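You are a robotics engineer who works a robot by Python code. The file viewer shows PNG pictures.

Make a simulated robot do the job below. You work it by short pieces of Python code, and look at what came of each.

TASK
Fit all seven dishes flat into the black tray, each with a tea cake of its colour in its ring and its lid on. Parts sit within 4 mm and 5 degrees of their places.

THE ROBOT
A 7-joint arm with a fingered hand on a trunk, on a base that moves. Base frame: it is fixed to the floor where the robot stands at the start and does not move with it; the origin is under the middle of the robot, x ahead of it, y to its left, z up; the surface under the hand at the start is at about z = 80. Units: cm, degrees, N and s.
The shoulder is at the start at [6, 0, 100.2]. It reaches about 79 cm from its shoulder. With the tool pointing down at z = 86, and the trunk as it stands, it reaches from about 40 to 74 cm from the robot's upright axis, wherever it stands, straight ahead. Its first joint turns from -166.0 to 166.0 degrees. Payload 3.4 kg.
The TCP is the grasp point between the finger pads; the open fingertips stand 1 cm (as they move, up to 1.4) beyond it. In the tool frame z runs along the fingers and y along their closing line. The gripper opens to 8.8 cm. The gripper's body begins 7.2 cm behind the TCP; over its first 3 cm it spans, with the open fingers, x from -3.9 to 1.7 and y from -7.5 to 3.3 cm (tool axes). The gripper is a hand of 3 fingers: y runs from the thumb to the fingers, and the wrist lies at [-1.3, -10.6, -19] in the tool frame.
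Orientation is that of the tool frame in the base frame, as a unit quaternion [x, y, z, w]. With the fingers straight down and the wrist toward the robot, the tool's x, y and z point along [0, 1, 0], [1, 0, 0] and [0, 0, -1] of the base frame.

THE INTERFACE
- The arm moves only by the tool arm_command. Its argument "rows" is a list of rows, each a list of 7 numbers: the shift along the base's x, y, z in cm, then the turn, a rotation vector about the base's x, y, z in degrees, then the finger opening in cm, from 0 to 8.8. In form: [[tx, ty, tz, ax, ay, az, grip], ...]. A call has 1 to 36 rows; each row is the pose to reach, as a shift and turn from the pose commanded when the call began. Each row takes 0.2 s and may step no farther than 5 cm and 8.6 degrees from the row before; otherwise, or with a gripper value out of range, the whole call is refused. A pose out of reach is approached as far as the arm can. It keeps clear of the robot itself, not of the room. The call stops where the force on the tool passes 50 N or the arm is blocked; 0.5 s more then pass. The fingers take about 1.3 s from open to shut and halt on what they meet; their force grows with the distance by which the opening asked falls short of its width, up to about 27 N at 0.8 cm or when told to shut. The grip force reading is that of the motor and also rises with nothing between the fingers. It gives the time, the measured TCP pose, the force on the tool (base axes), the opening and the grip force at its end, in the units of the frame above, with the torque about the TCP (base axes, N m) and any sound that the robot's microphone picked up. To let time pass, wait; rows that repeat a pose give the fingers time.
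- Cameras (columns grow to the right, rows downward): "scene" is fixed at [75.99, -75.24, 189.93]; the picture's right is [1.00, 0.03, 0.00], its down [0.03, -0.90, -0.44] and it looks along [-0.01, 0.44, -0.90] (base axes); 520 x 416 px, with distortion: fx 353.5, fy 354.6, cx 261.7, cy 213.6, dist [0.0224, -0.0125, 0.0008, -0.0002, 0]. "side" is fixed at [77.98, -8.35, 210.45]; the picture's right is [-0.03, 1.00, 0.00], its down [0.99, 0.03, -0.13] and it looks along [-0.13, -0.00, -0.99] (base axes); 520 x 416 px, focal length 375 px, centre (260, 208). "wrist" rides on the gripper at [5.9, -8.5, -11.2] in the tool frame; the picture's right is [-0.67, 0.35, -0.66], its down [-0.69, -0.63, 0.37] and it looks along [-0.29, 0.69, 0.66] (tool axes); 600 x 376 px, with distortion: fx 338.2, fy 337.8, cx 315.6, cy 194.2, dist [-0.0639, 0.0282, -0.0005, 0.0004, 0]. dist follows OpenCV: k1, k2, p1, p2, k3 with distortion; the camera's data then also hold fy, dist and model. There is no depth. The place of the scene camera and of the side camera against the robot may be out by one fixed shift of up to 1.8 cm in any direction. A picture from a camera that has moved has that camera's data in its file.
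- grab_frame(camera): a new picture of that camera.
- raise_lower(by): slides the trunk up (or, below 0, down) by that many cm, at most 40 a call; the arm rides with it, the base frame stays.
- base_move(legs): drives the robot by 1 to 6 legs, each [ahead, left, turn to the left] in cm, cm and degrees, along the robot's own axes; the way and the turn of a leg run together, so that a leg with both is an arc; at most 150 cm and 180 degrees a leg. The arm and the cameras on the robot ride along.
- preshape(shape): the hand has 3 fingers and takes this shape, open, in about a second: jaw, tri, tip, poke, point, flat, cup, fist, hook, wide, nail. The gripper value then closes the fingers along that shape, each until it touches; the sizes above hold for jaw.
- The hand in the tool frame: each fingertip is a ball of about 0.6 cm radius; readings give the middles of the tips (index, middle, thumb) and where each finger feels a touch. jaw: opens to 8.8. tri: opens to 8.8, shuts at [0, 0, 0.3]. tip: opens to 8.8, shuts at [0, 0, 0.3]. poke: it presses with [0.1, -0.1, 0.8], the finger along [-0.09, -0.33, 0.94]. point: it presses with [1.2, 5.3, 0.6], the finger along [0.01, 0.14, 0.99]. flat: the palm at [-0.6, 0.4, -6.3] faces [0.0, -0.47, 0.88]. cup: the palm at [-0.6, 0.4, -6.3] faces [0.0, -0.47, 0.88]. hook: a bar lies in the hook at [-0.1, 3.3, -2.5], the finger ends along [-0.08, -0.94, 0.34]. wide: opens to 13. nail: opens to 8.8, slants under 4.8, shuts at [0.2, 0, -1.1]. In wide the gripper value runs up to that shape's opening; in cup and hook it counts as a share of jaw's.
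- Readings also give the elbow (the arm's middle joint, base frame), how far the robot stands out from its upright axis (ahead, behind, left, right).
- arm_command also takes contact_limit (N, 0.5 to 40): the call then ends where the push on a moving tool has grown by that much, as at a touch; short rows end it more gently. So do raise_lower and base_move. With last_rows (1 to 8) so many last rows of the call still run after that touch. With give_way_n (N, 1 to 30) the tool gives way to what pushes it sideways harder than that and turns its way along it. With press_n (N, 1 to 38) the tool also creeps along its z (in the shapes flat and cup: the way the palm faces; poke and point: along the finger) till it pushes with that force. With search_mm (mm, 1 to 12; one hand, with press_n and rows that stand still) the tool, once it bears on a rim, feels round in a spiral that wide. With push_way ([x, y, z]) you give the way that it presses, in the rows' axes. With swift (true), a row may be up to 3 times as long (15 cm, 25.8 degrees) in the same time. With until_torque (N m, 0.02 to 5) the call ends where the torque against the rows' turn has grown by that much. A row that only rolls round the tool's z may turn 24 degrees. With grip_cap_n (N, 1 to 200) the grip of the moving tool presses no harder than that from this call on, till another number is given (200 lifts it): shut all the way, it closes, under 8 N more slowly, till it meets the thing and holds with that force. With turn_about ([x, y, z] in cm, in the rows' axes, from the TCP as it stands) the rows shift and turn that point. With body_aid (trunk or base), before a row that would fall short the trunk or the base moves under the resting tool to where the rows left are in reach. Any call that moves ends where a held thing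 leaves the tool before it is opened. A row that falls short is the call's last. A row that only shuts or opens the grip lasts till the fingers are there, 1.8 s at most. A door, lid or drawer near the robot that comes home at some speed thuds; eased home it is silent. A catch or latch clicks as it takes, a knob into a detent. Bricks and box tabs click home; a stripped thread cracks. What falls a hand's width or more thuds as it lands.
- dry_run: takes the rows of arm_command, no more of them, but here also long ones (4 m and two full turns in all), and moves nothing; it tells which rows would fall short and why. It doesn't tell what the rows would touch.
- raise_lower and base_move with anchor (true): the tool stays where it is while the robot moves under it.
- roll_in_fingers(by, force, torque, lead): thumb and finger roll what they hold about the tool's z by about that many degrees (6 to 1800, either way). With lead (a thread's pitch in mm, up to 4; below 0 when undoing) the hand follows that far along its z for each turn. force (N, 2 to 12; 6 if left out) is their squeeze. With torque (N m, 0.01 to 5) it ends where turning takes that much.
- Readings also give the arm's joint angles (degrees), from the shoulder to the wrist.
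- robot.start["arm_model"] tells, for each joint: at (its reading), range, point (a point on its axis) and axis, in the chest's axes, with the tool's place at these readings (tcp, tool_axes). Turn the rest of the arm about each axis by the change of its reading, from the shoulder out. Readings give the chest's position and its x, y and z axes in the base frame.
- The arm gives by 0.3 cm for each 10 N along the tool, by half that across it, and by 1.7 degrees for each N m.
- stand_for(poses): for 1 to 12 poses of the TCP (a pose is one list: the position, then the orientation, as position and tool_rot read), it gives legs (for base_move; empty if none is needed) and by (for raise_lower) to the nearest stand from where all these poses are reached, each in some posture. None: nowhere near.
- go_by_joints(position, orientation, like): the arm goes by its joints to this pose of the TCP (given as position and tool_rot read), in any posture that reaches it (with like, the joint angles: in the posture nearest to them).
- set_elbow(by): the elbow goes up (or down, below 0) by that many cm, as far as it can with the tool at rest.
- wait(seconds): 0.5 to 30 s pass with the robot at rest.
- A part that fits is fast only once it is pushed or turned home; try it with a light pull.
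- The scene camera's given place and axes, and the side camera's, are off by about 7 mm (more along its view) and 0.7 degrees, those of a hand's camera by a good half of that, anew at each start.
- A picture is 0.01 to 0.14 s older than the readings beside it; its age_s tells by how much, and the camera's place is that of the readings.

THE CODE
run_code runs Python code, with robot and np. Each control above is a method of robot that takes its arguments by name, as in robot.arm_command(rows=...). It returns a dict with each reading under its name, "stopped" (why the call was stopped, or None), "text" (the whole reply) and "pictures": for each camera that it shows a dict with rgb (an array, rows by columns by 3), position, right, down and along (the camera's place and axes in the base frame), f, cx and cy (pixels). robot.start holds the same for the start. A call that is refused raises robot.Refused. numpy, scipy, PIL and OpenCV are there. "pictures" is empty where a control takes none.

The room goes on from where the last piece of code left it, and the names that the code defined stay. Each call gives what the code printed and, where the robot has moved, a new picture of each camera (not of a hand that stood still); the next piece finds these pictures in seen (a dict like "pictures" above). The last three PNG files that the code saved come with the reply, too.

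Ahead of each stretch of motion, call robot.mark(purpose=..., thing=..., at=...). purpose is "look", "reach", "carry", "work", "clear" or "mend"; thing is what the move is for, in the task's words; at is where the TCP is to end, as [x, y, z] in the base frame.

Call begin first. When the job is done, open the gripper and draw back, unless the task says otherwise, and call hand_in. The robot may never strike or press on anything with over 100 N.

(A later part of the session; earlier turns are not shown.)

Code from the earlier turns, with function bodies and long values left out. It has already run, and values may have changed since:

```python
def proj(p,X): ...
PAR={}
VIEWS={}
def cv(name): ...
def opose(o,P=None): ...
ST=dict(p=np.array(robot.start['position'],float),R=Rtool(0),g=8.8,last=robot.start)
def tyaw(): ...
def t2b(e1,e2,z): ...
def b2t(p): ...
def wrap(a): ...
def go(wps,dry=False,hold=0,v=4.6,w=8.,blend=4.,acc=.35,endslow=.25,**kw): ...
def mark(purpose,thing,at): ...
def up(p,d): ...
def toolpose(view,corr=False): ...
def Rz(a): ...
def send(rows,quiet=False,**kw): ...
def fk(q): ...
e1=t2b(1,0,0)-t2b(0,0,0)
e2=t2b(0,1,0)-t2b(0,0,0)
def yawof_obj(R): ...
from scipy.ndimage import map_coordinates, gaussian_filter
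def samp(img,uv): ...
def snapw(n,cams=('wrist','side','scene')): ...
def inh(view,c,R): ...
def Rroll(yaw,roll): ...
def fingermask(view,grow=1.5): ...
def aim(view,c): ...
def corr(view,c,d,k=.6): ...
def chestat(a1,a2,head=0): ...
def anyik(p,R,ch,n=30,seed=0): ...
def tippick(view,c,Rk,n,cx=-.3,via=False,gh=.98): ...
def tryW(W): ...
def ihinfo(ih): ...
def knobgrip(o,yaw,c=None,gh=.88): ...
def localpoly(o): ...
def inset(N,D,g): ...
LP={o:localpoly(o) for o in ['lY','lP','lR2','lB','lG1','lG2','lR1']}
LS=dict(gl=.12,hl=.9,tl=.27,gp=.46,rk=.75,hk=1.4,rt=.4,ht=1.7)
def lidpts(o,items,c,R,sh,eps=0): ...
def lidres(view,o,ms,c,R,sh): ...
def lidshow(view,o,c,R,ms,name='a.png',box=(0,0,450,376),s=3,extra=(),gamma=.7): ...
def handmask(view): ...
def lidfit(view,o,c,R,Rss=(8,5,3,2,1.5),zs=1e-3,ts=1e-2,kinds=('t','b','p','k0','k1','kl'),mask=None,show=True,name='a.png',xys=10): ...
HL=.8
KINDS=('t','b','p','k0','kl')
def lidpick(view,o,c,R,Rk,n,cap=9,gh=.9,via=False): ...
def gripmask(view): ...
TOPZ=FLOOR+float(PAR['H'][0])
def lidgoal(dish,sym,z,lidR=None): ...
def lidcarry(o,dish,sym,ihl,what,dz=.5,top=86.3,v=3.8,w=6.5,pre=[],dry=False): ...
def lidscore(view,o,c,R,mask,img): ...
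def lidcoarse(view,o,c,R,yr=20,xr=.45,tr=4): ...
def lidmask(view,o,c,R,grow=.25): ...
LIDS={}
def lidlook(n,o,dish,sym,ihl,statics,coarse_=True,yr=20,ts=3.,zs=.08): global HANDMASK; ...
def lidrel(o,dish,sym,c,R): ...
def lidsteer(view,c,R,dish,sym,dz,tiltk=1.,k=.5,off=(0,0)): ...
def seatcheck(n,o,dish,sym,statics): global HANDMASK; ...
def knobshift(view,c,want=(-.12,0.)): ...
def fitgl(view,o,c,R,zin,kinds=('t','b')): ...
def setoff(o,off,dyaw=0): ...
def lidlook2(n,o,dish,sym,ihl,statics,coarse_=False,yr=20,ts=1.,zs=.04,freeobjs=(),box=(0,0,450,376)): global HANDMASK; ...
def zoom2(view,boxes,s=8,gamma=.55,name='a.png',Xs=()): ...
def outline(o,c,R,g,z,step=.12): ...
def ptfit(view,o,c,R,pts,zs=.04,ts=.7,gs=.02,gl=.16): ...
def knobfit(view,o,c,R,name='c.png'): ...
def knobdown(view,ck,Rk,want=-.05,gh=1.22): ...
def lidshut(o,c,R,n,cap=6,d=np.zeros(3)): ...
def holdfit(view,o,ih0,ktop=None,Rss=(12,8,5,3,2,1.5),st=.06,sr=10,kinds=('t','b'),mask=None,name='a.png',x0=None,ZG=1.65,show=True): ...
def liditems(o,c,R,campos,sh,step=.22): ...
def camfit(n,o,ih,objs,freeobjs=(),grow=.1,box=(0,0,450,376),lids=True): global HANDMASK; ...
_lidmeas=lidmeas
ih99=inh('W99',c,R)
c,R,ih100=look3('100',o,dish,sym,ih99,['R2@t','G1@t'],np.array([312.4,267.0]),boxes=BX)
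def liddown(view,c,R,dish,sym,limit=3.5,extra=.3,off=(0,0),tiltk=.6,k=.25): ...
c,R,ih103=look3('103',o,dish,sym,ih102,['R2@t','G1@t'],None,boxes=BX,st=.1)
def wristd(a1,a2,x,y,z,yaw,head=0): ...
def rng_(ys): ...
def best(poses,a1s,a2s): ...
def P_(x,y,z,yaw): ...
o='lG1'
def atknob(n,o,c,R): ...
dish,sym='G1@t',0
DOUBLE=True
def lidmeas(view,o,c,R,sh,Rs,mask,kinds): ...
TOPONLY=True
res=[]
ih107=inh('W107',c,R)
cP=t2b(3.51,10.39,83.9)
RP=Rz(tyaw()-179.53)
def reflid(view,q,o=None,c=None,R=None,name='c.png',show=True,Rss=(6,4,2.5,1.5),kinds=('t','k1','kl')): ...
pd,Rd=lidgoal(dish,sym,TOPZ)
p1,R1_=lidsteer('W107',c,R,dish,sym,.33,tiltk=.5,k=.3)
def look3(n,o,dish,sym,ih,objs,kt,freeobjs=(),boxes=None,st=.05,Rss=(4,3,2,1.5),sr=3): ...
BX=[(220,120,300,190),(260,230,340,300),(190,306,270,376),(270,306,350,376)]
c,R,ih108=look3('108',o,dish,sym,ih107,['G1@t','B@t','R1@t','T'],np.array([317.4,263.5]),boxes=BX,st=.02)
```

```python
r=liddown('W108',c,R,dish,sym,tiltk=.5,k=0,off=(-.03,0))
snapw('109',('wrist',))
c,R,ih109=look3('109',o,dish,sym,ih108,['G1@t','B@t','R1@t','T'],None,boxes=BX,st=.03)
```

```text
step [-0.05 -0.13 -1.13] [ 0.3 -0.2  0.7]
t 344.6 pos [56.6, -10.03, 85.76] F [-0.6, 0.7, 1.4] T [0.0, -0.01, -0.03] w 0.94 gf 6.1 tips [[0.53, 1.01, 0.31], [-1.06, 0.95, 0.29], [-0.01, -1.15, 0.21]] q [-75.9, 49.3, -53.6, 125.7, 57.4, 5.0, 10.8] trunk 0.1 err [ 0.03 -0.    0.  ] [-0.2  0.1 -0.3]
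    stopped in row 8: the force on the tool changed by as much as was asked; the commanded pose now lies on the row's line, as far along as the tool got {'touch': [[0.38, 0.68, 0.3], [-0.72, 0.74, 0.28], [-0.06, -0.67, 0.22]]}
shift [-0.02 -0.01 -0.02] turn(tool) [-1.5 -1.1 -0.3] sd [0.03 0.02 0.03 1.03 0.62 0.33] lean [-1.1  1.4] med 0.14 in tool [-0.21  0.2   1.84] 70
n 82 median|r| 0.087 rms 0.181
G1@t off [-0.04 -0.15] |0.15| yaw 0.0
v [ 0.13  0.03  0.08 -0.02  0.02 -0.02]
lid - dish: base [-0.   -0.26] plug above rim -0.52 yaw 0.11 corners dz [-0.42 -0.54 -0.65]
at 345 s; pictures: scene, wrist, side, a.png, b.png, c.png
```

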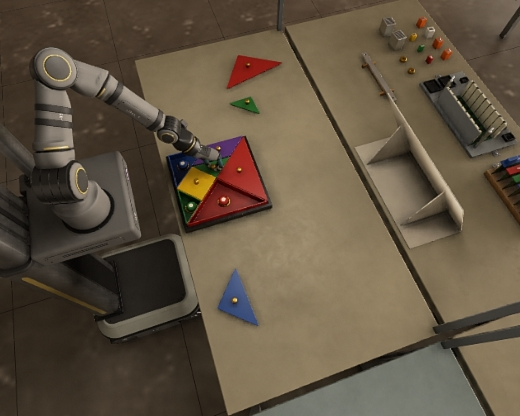

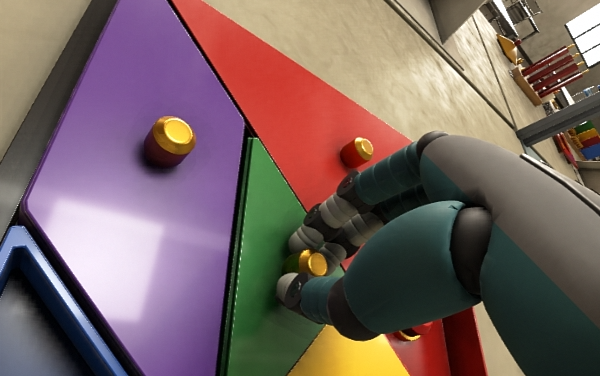

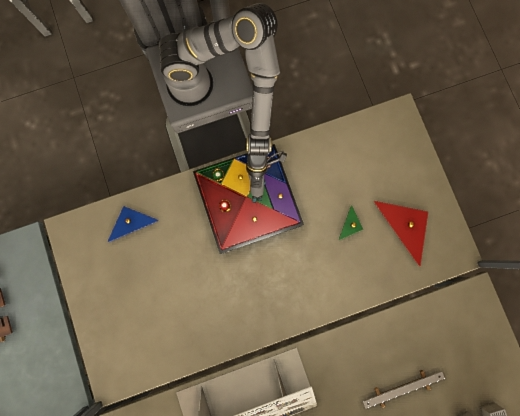

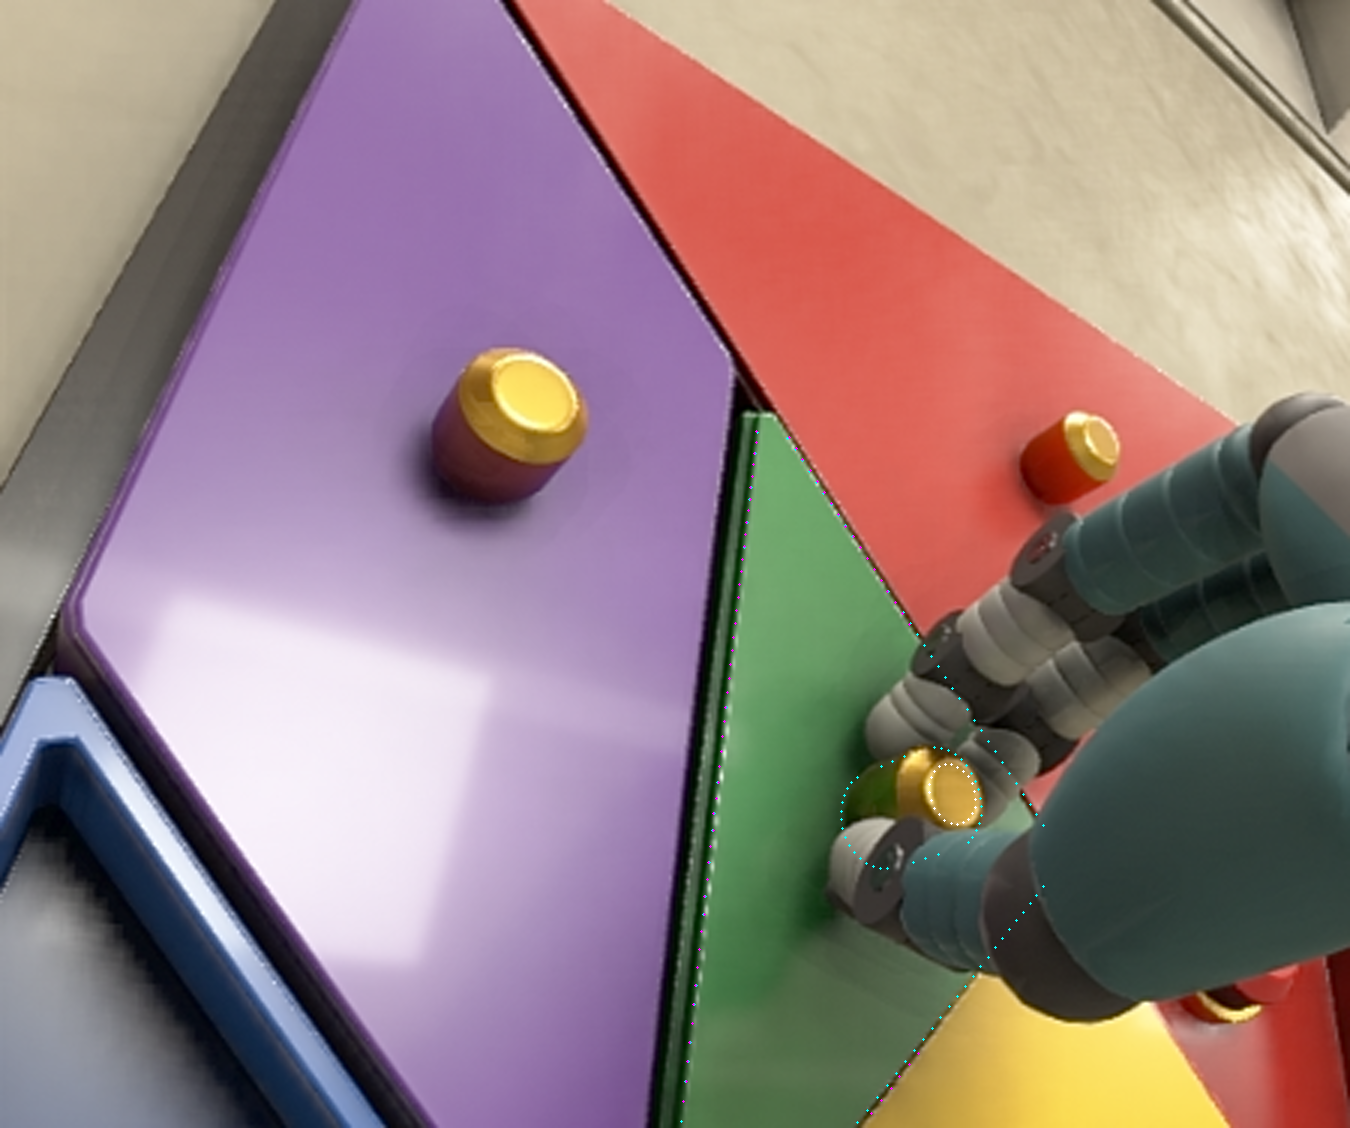

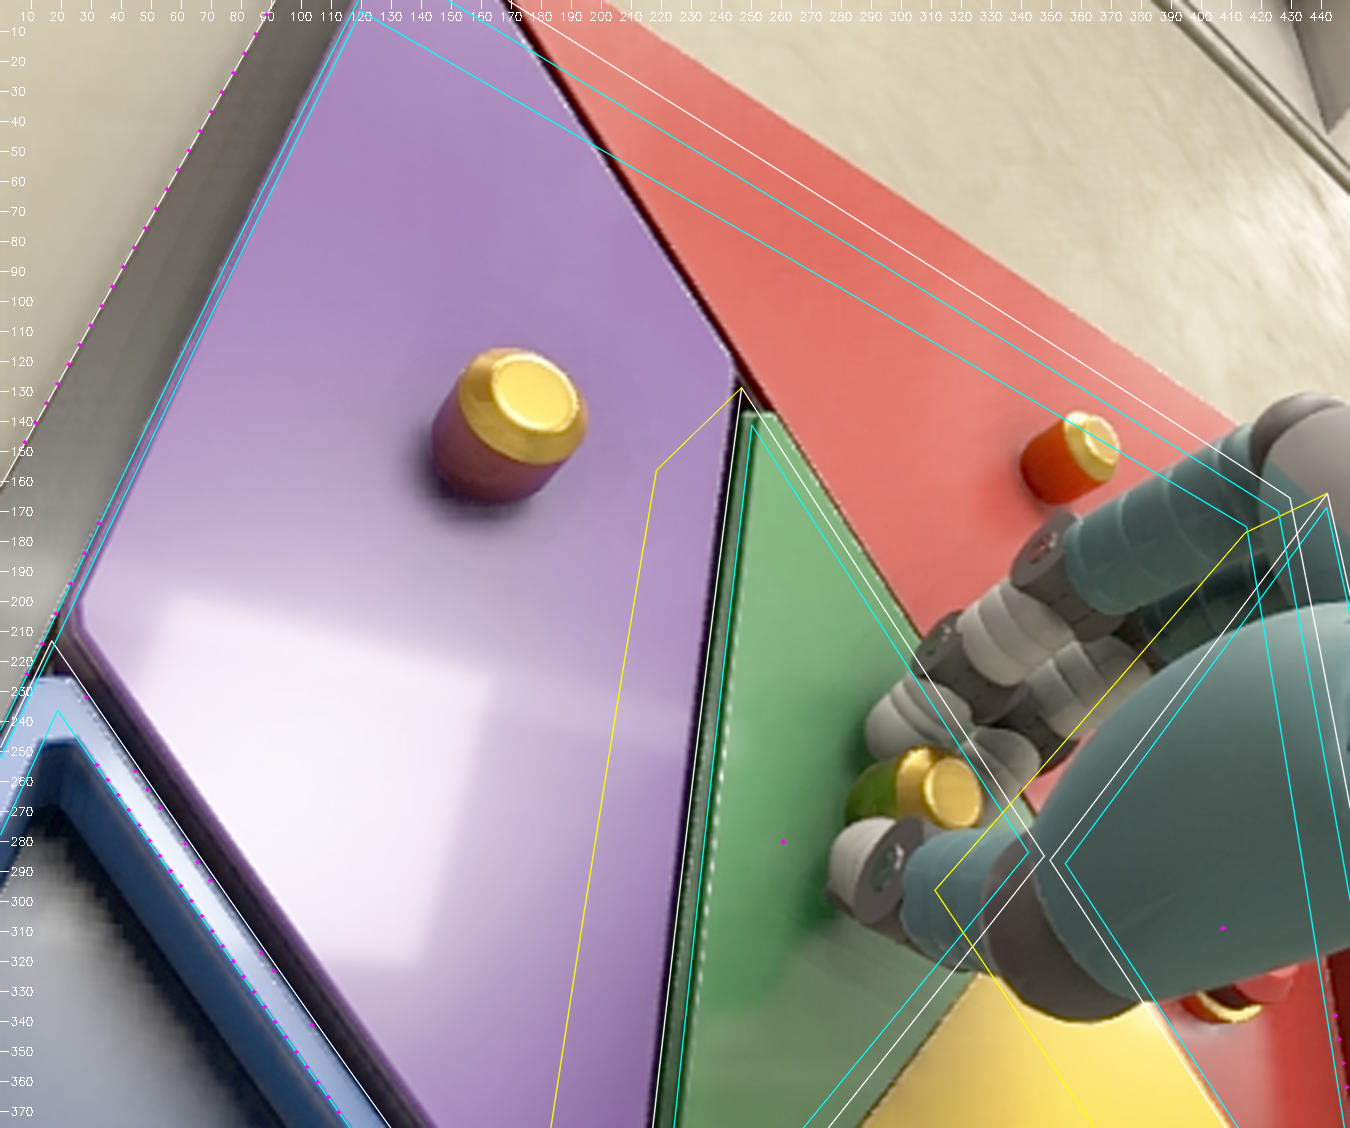

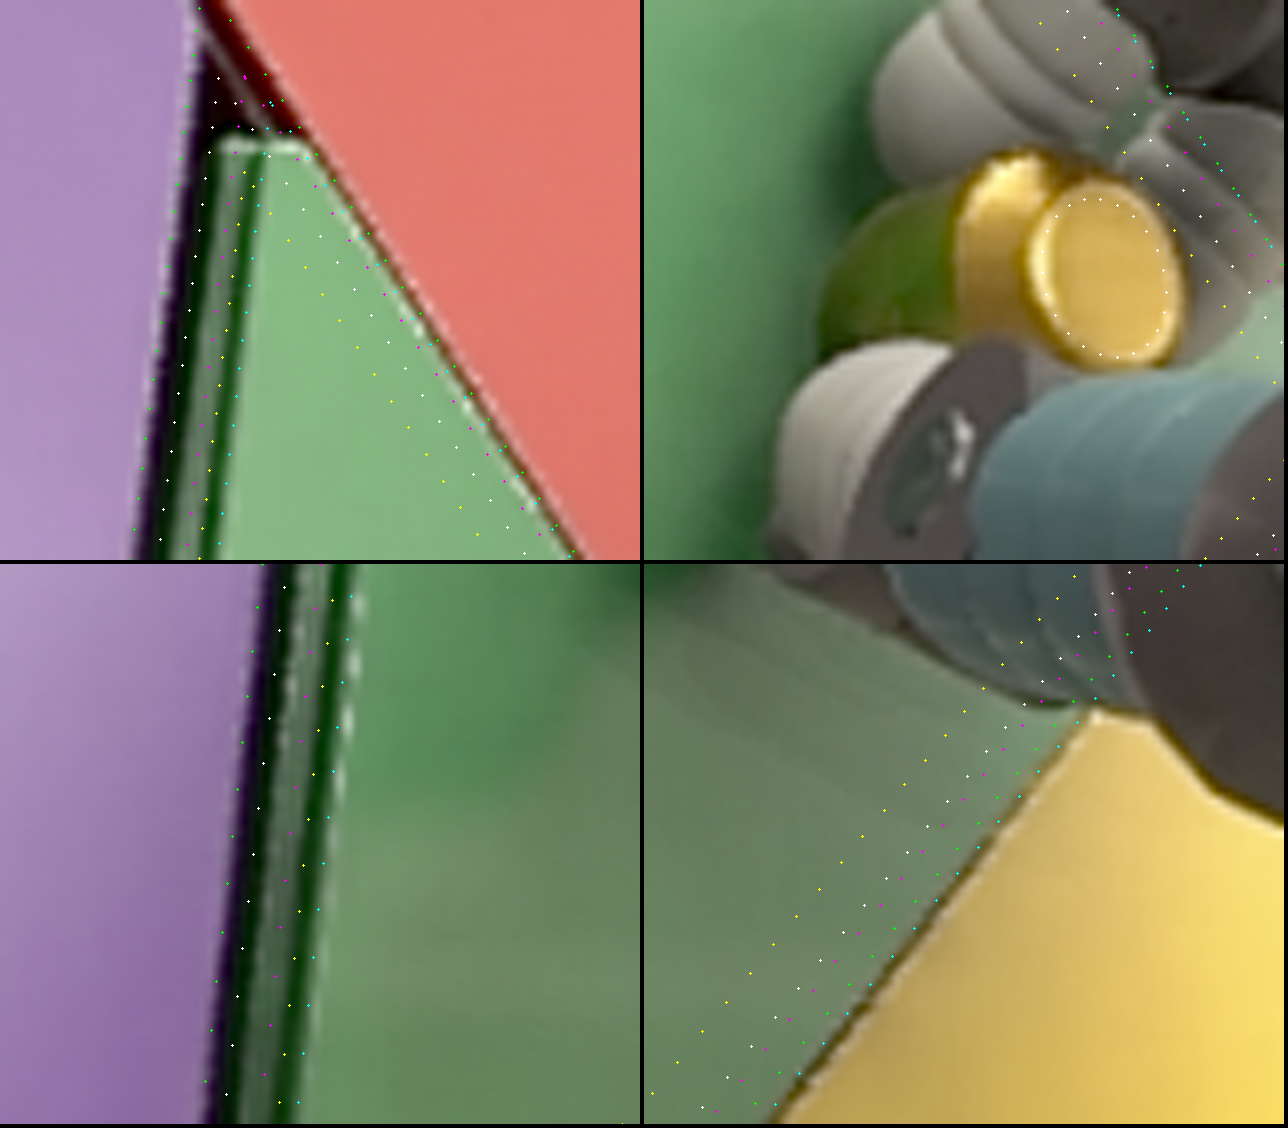

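```python
d=.3*np.r_[e2[:2],0]+.07*np.r_[e1[:2],0]
mark('work','lid of a small green dish',ST['p']+d)
r=send([list(np.r_[d*.5,0,0,0,0]),list(np.r_[d,0,0,0,0])],contact_limit=4)
snapw('110',('wrist',))
c,R,ih110=look3('110',o,dish,sym,ih108,['G1@t','B@t','R1@t','T'],None,boxes=BX,st=.02,sr=1.5)
```

```text
t 345.4 pos [56.52, -9.73, 85.81] F [0.1, -1.5, 1.7] T [-0.01, 0.01, 0.0] w 0.94 gf 5.8 tips [[0.53, 1.01, 0.31], [-1.06, 0.95, 0.29], [-0.01, -1.15, 0.21]] q [-77.0, 50.1, -54.3, 125.5, 57.5, 5.8, 11.5] trunk 0.1 err [-0.   -0.01  0.05] [-0.1  0.1 -0.3]
    None {'touch': [[0.31, 0.69, 0.31], [-0.69, 0.74, 0.28], [-0.15, -0.74, 0.16]]}
shift [-0.01  0.   -0.01] turn(tool) [-1.4 -0.4  0.4] sd [0.02 0.01 0.02 0.8  0.49 0.29] lean [-1.   0.7] med 0.23 in tool [-0.18  0.21  1.85] 68
n 71 median|r| 0.081 rms 0.168
G1@t off [-0.04 -0.15] |0.15| yaw 0.0
v [-0.01  0.07 -0.05 -0.05  0.04  0.03]
lid - dish: base [-0.14 -0.01] plug above rim -0.51 yaw -0.69 corners dz [-0.45 -0.48 -0.63]
at 345 s; pictures: scene, wrist, side, a.png, b.png, c.png
```

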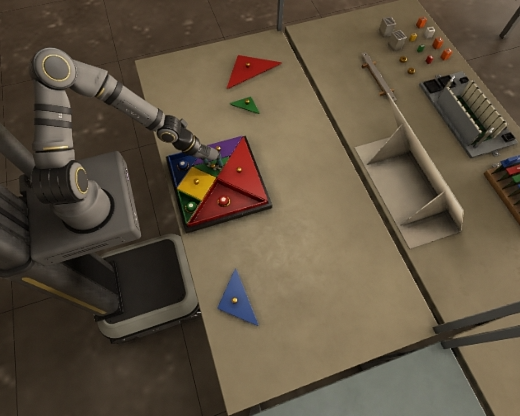

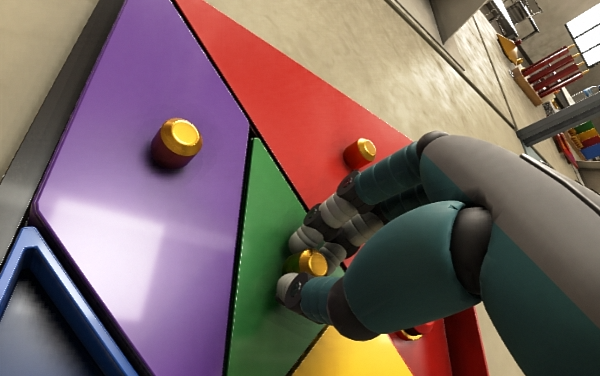

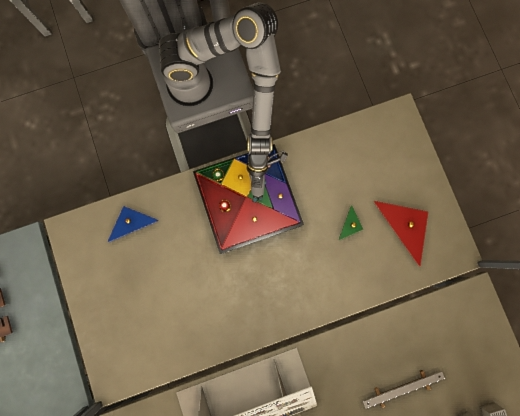

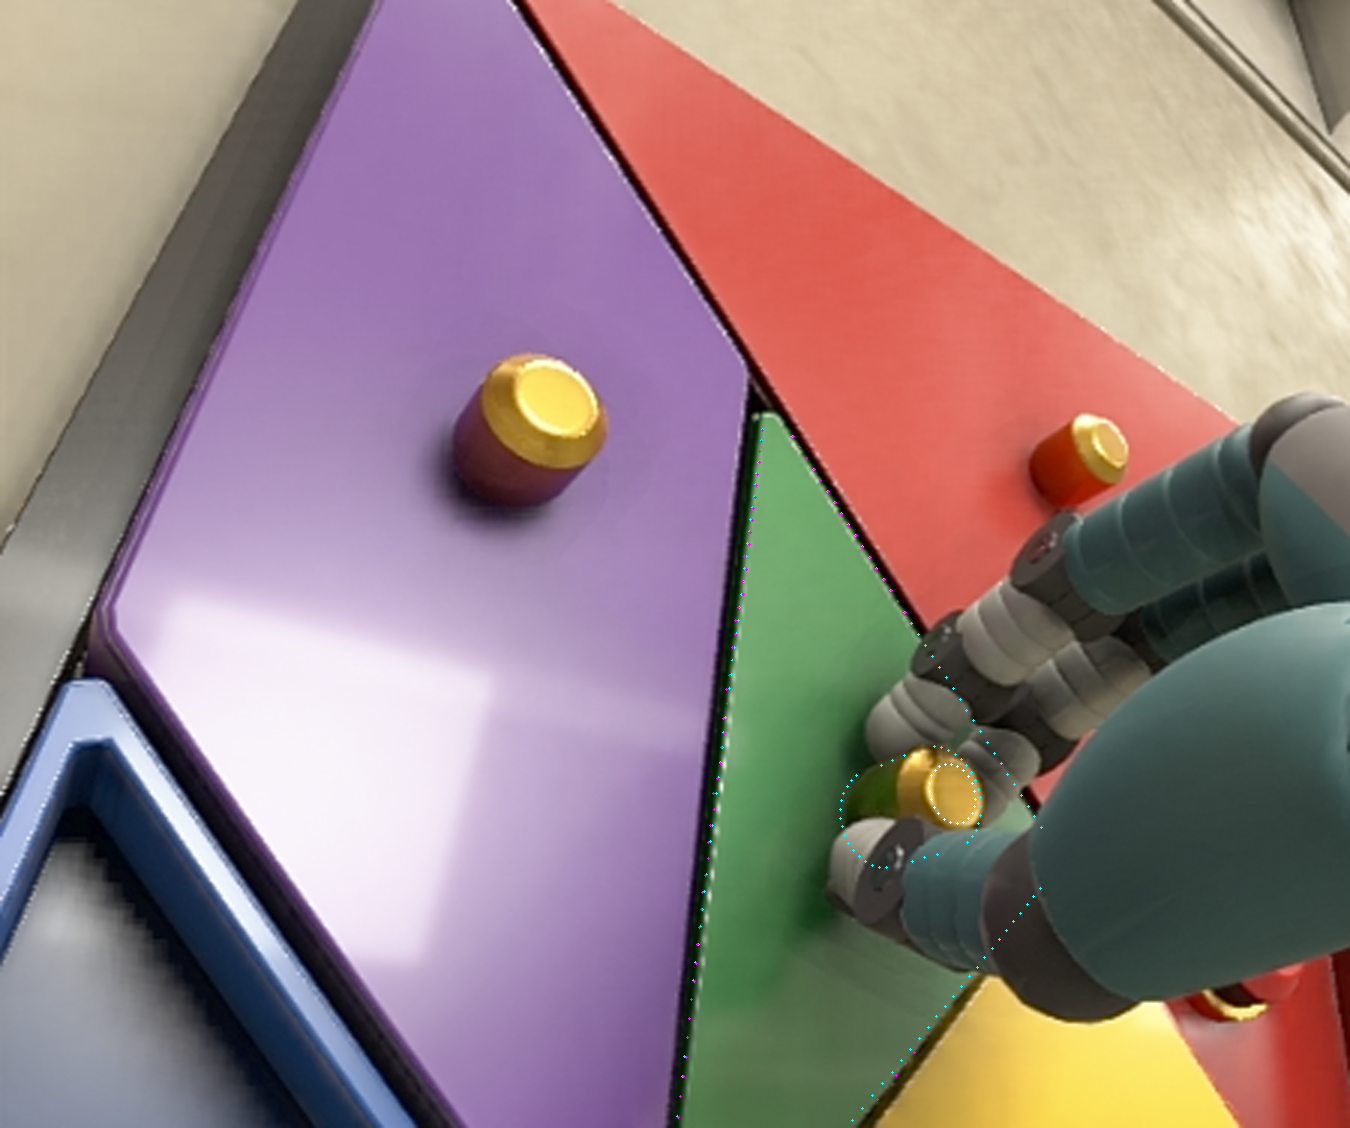

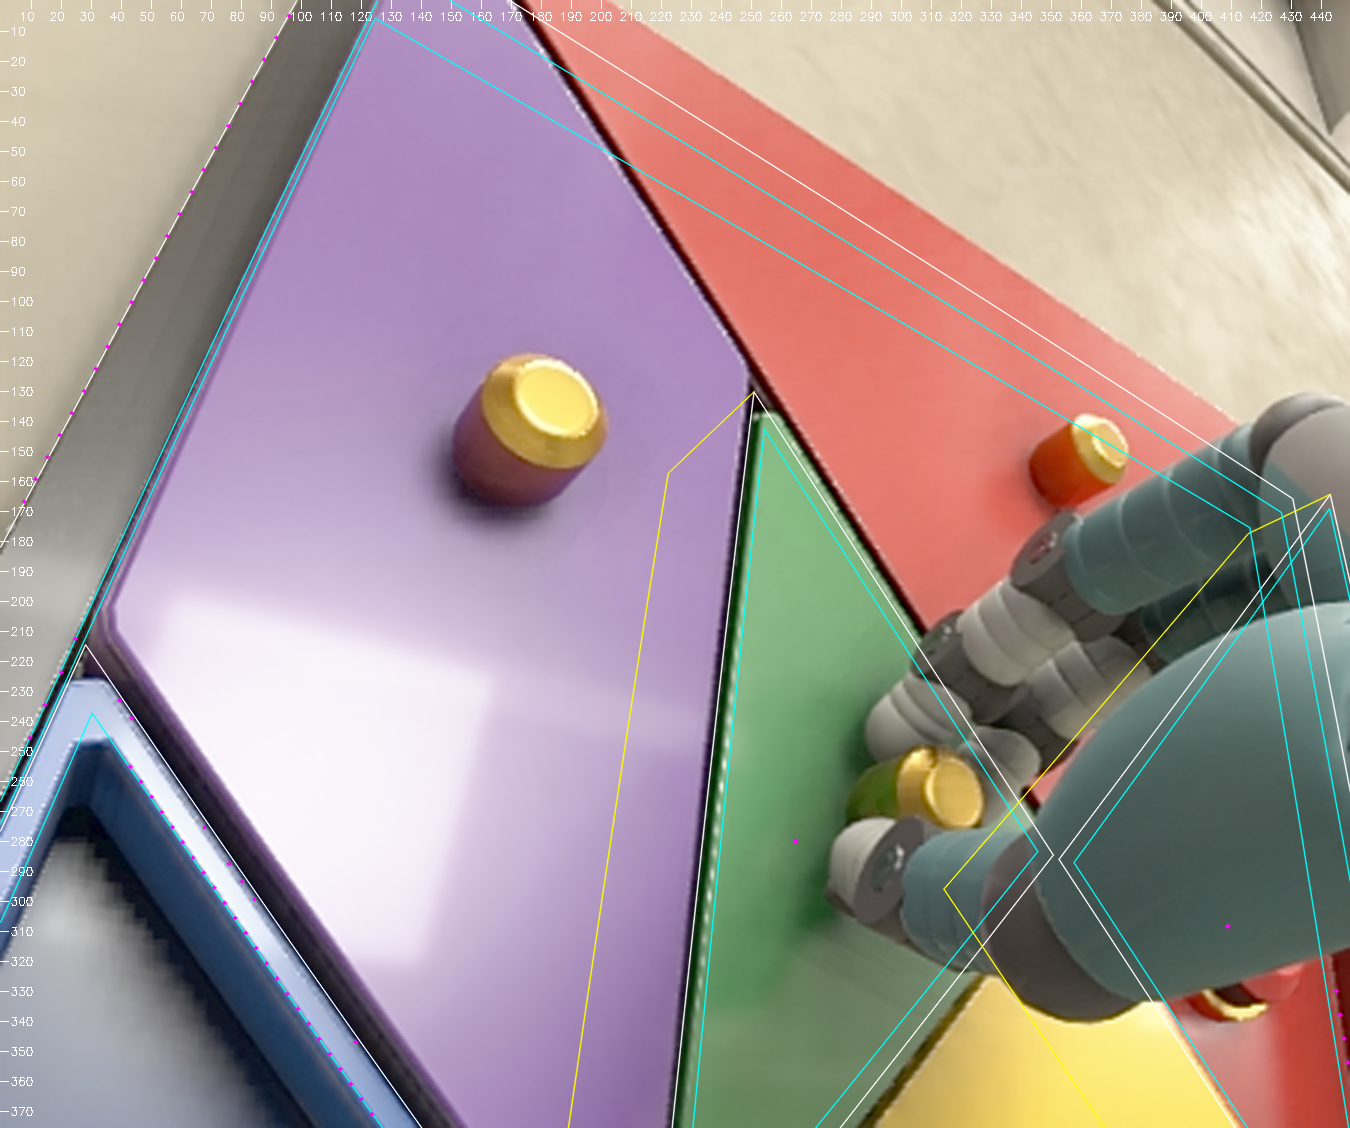

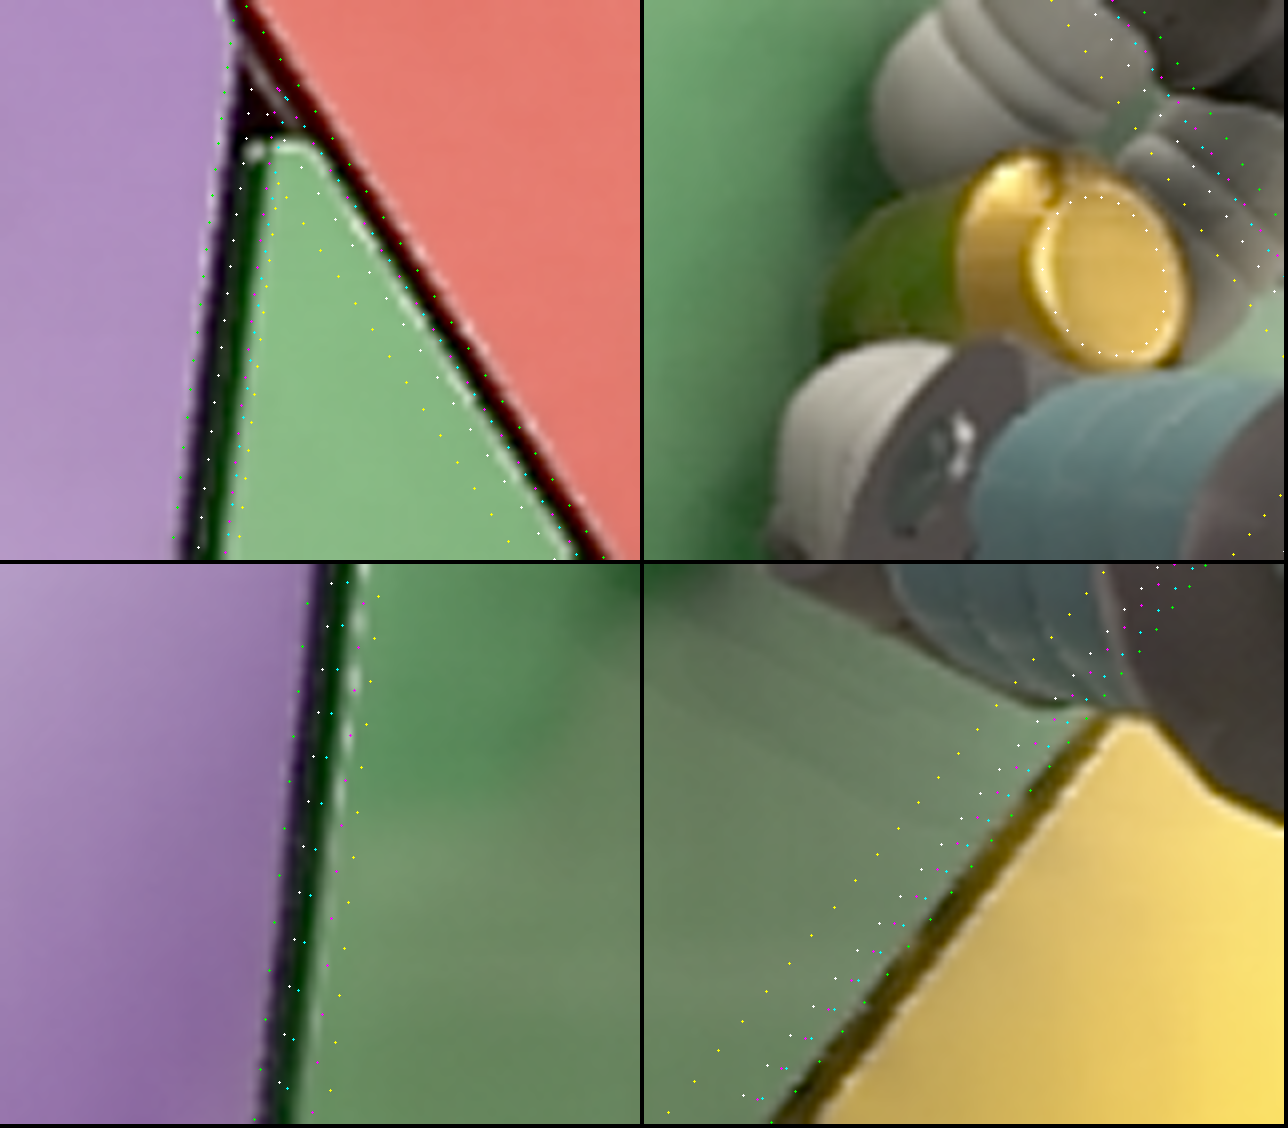

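```python
ps,Rs_=lidgoal(dish,sym,TOPZ-.55); LIDS['lG1']=(ps+np.array([-.1,0,0]),Rs_)
mark('clear','lid of a small green dish',np.r_[ST['p'][:2],89.2])
r=send([[0,0,0,0,0,0,2.6]])
o='lB'; pk,Rk=knobgrip(o,10); p0,R0=ST['p'].copy(),ST['R'].copy()
W=[(np.r_[p0[:2],89.2],R0,2.8,1.5),(t2b(2,-16,89.5),Rroll(-10,0),3.4,10),(up(pk,6.5),Rk,3.6,3),(up(pk,3.3),Rk,3.6)]
rows=go(W+[(pk,Rk,3.6)],dry=True)
t=robot.dry_run(rows=rows)['text']; assert 'every row' in t
mark('reach','lid of the blue dish',pk)
r=go(W,hold=1); snapw('111')
TOPONLY=False
c,R=opose(o); c,R,ms=lidfit('W111',o,c,R,Rss=(12,8,5,3,2,1.5),kinds=KINDS); c,R,ms=lidfit('W111',o,c,R,Rss=(2,1.5),kinds=KINDS+('k1',),zs=.1); ck=knobfit('W111',o,c,R)
```

```text
t 346.8 pos [56.24, -9.68, 85.72] F [-0.08, -0.07, 0.59] T [0.0, -0.02, 0.0] w 2.5 gf 0.1 tips [[0.56, 1.82, 0.24], [-1.02, 1.86, 0.28], [-0.03, -1.93, 0.25]] q [-76.9, 50.1, -54.2, 125.4, 57.6, 5.7, 11.5] trunk 0.1 err [-0.28  0.04 -0.04] [-0.   0.1 -0.3]
15 every row is in reach
t 350.8 pos [67.35, -53.97, 85.44] F [0.3, 0.3, -0.9] T [0.03, 0.01, 0.0] w 3.55 gf 0.1 tips [[0.59, 2.39, 0.29], [-0.83, 2.36, 0.43], [-0.08, -2.35, 0.29]] q [60.9, 49.3, 2.4, 90.9, -123.9, -40.2, 66.4] trunk 0.1 err [-0.05  0.14  0.06] [ 0.1  0.1 -0.3]
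lid [ -6.21 -41.27] z 80.08 yaw -175.17 lean [0. 0.] med 0.6 in tool [-0.24 -0.27  5.21] rel yaw 175.07 {'t0': 17, 't1': 46, 'b2': 54, 'k0': 16, 'kl': 4}
lid [ -6.13 -41.31] z 79.83 yaw -175.64 lean [0. 0.] med 0.14 in tool [-0.29 -0.19  5.46] rel yaw 174.60 {'t0': 19, 't1': 48, 'b2': 54, 'k0': 16, 'k1': 8, 'kl': 4}
knob in tool [-0.25 -0.14  5.46] 37
at 351 s; pictures: scene, wrist, side, a.png, c.png
```

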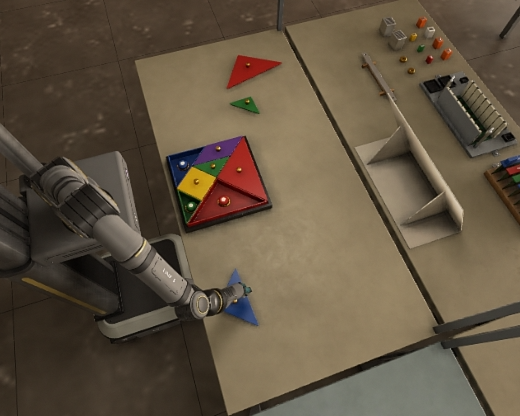

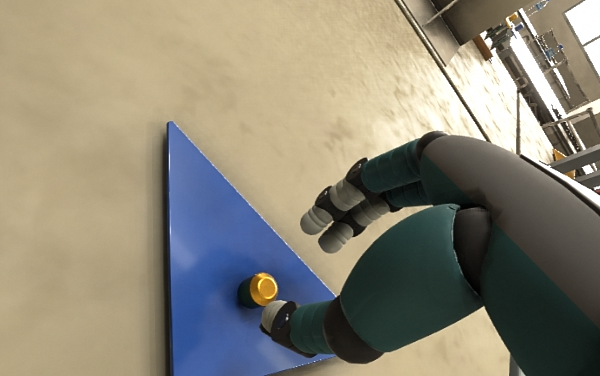

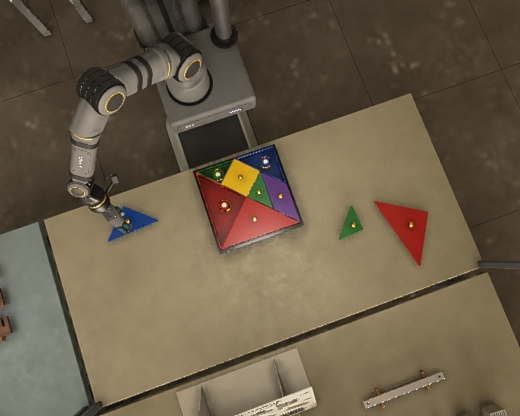

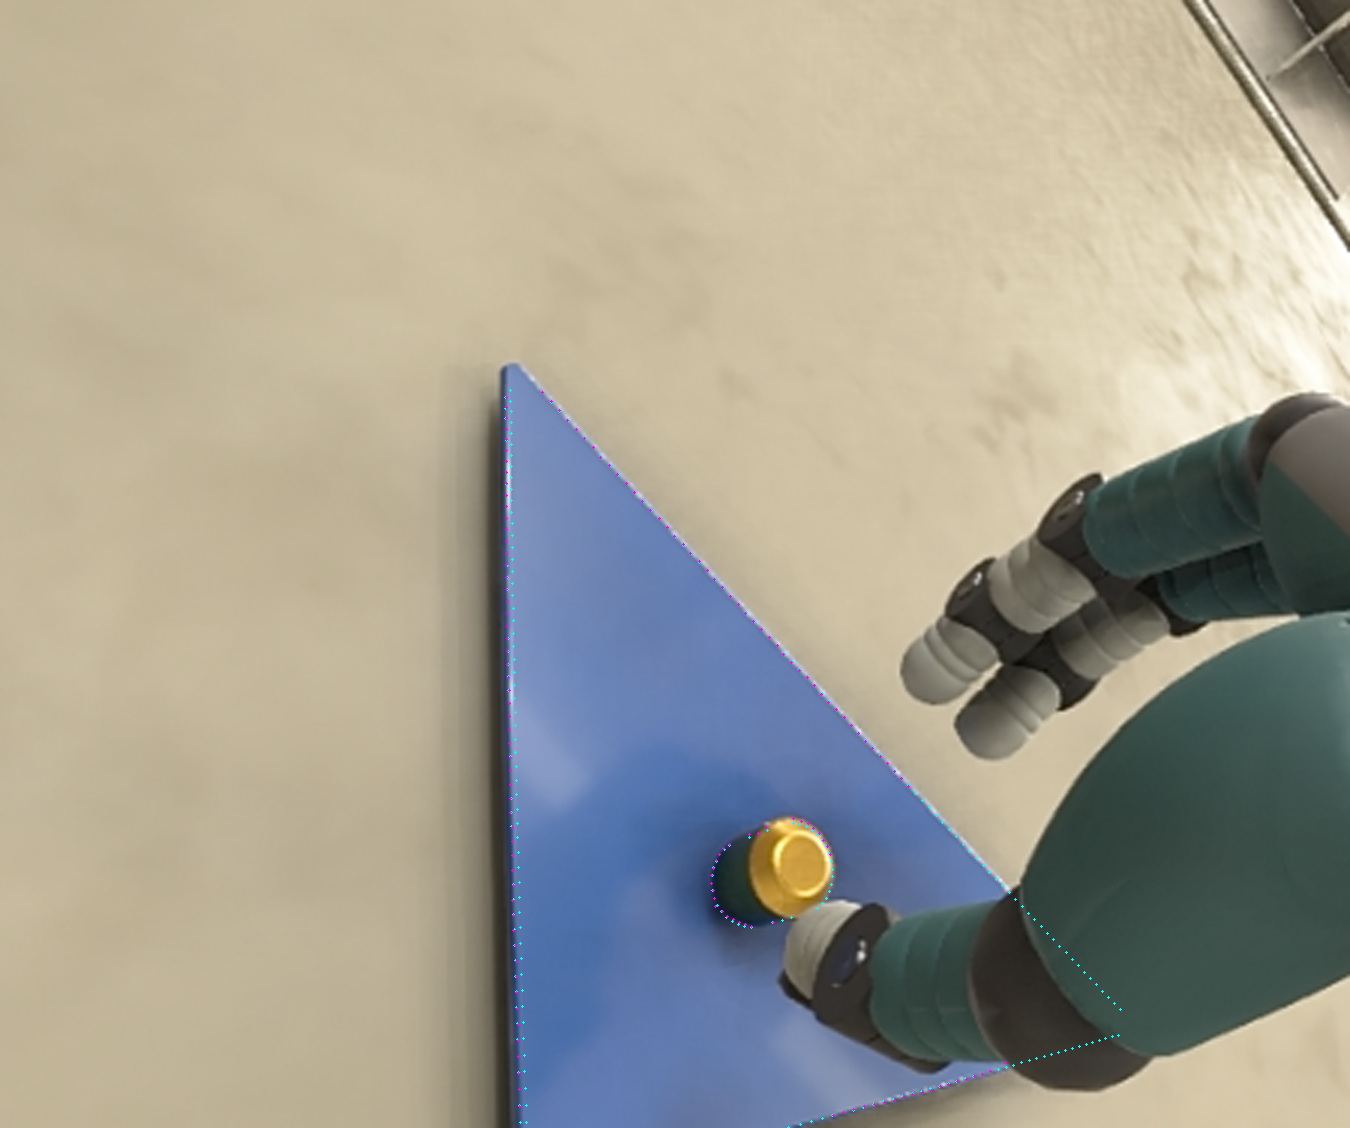

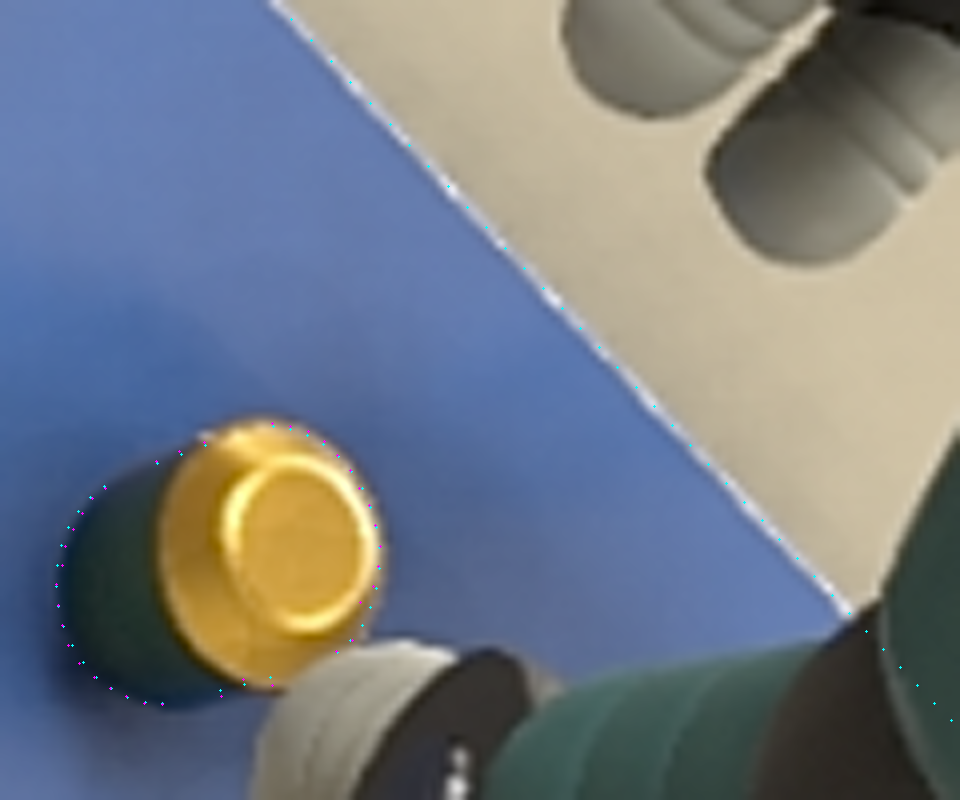

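```python
tp,tR=toolpose('W111'); c=tp+tR@np.array([-.2,-.21,5.32]); ck=knobfit('W111',o,c,R)
r=knobdown('W111',ck,Rk,gh=1.2); snapw('112',('wrist',))
tp,tR=toolpose('W112'); c=tp+tR@np.array([0,0,2.]); ck=knobfit('W112',o,c,R); d,k=knobshift('W112',ck,(-.05,0.))
TOPONLY=True; DOUBLE=False
c,R,ms=lidfit('W112',o,ck,R,Rss=(3,2,1.5),kinds=('t','k0','kl','k1'),zs=.08)
```

```text
knob in tool [-0.19 -0.21  5.32] 37
t 352.5 pos [67.29, -54.09, 82.2] F [0.2, 0.9, -0.1] T [-0.03, 0.01, -0.05] w 3.06 gf 0.1 tips [[0.52, 2.07, 0.3], [-0.86, 2.06, 0.28], [-0.09, -2.16, 0.33]] q [61.8, 54.5, 3.2, 89.2, -121.4, -38.2, 62.0] trunk 0.1 err [0.04 0.19 0.12] [ 0.2  0.  -0.3]
knob in tool [-0.3   0.03  2.  ] 37
knob in tool [-0.3   0.03  2.  ] shift [ 0.15 -0.2   0.  ]
lid [ -6.21 -41.31] z 80.08 yaw -175.61 lean [0. 0.] med 0.18 in tool [-0.23 -0.05  1.95] rel yaw 174.62 {'t0': 13, 't1': 34, 't2': 55, 'k0': 9, 'kl': 3}
at 353 s; pictures: scene, wrist, side, c.png, a.png
```

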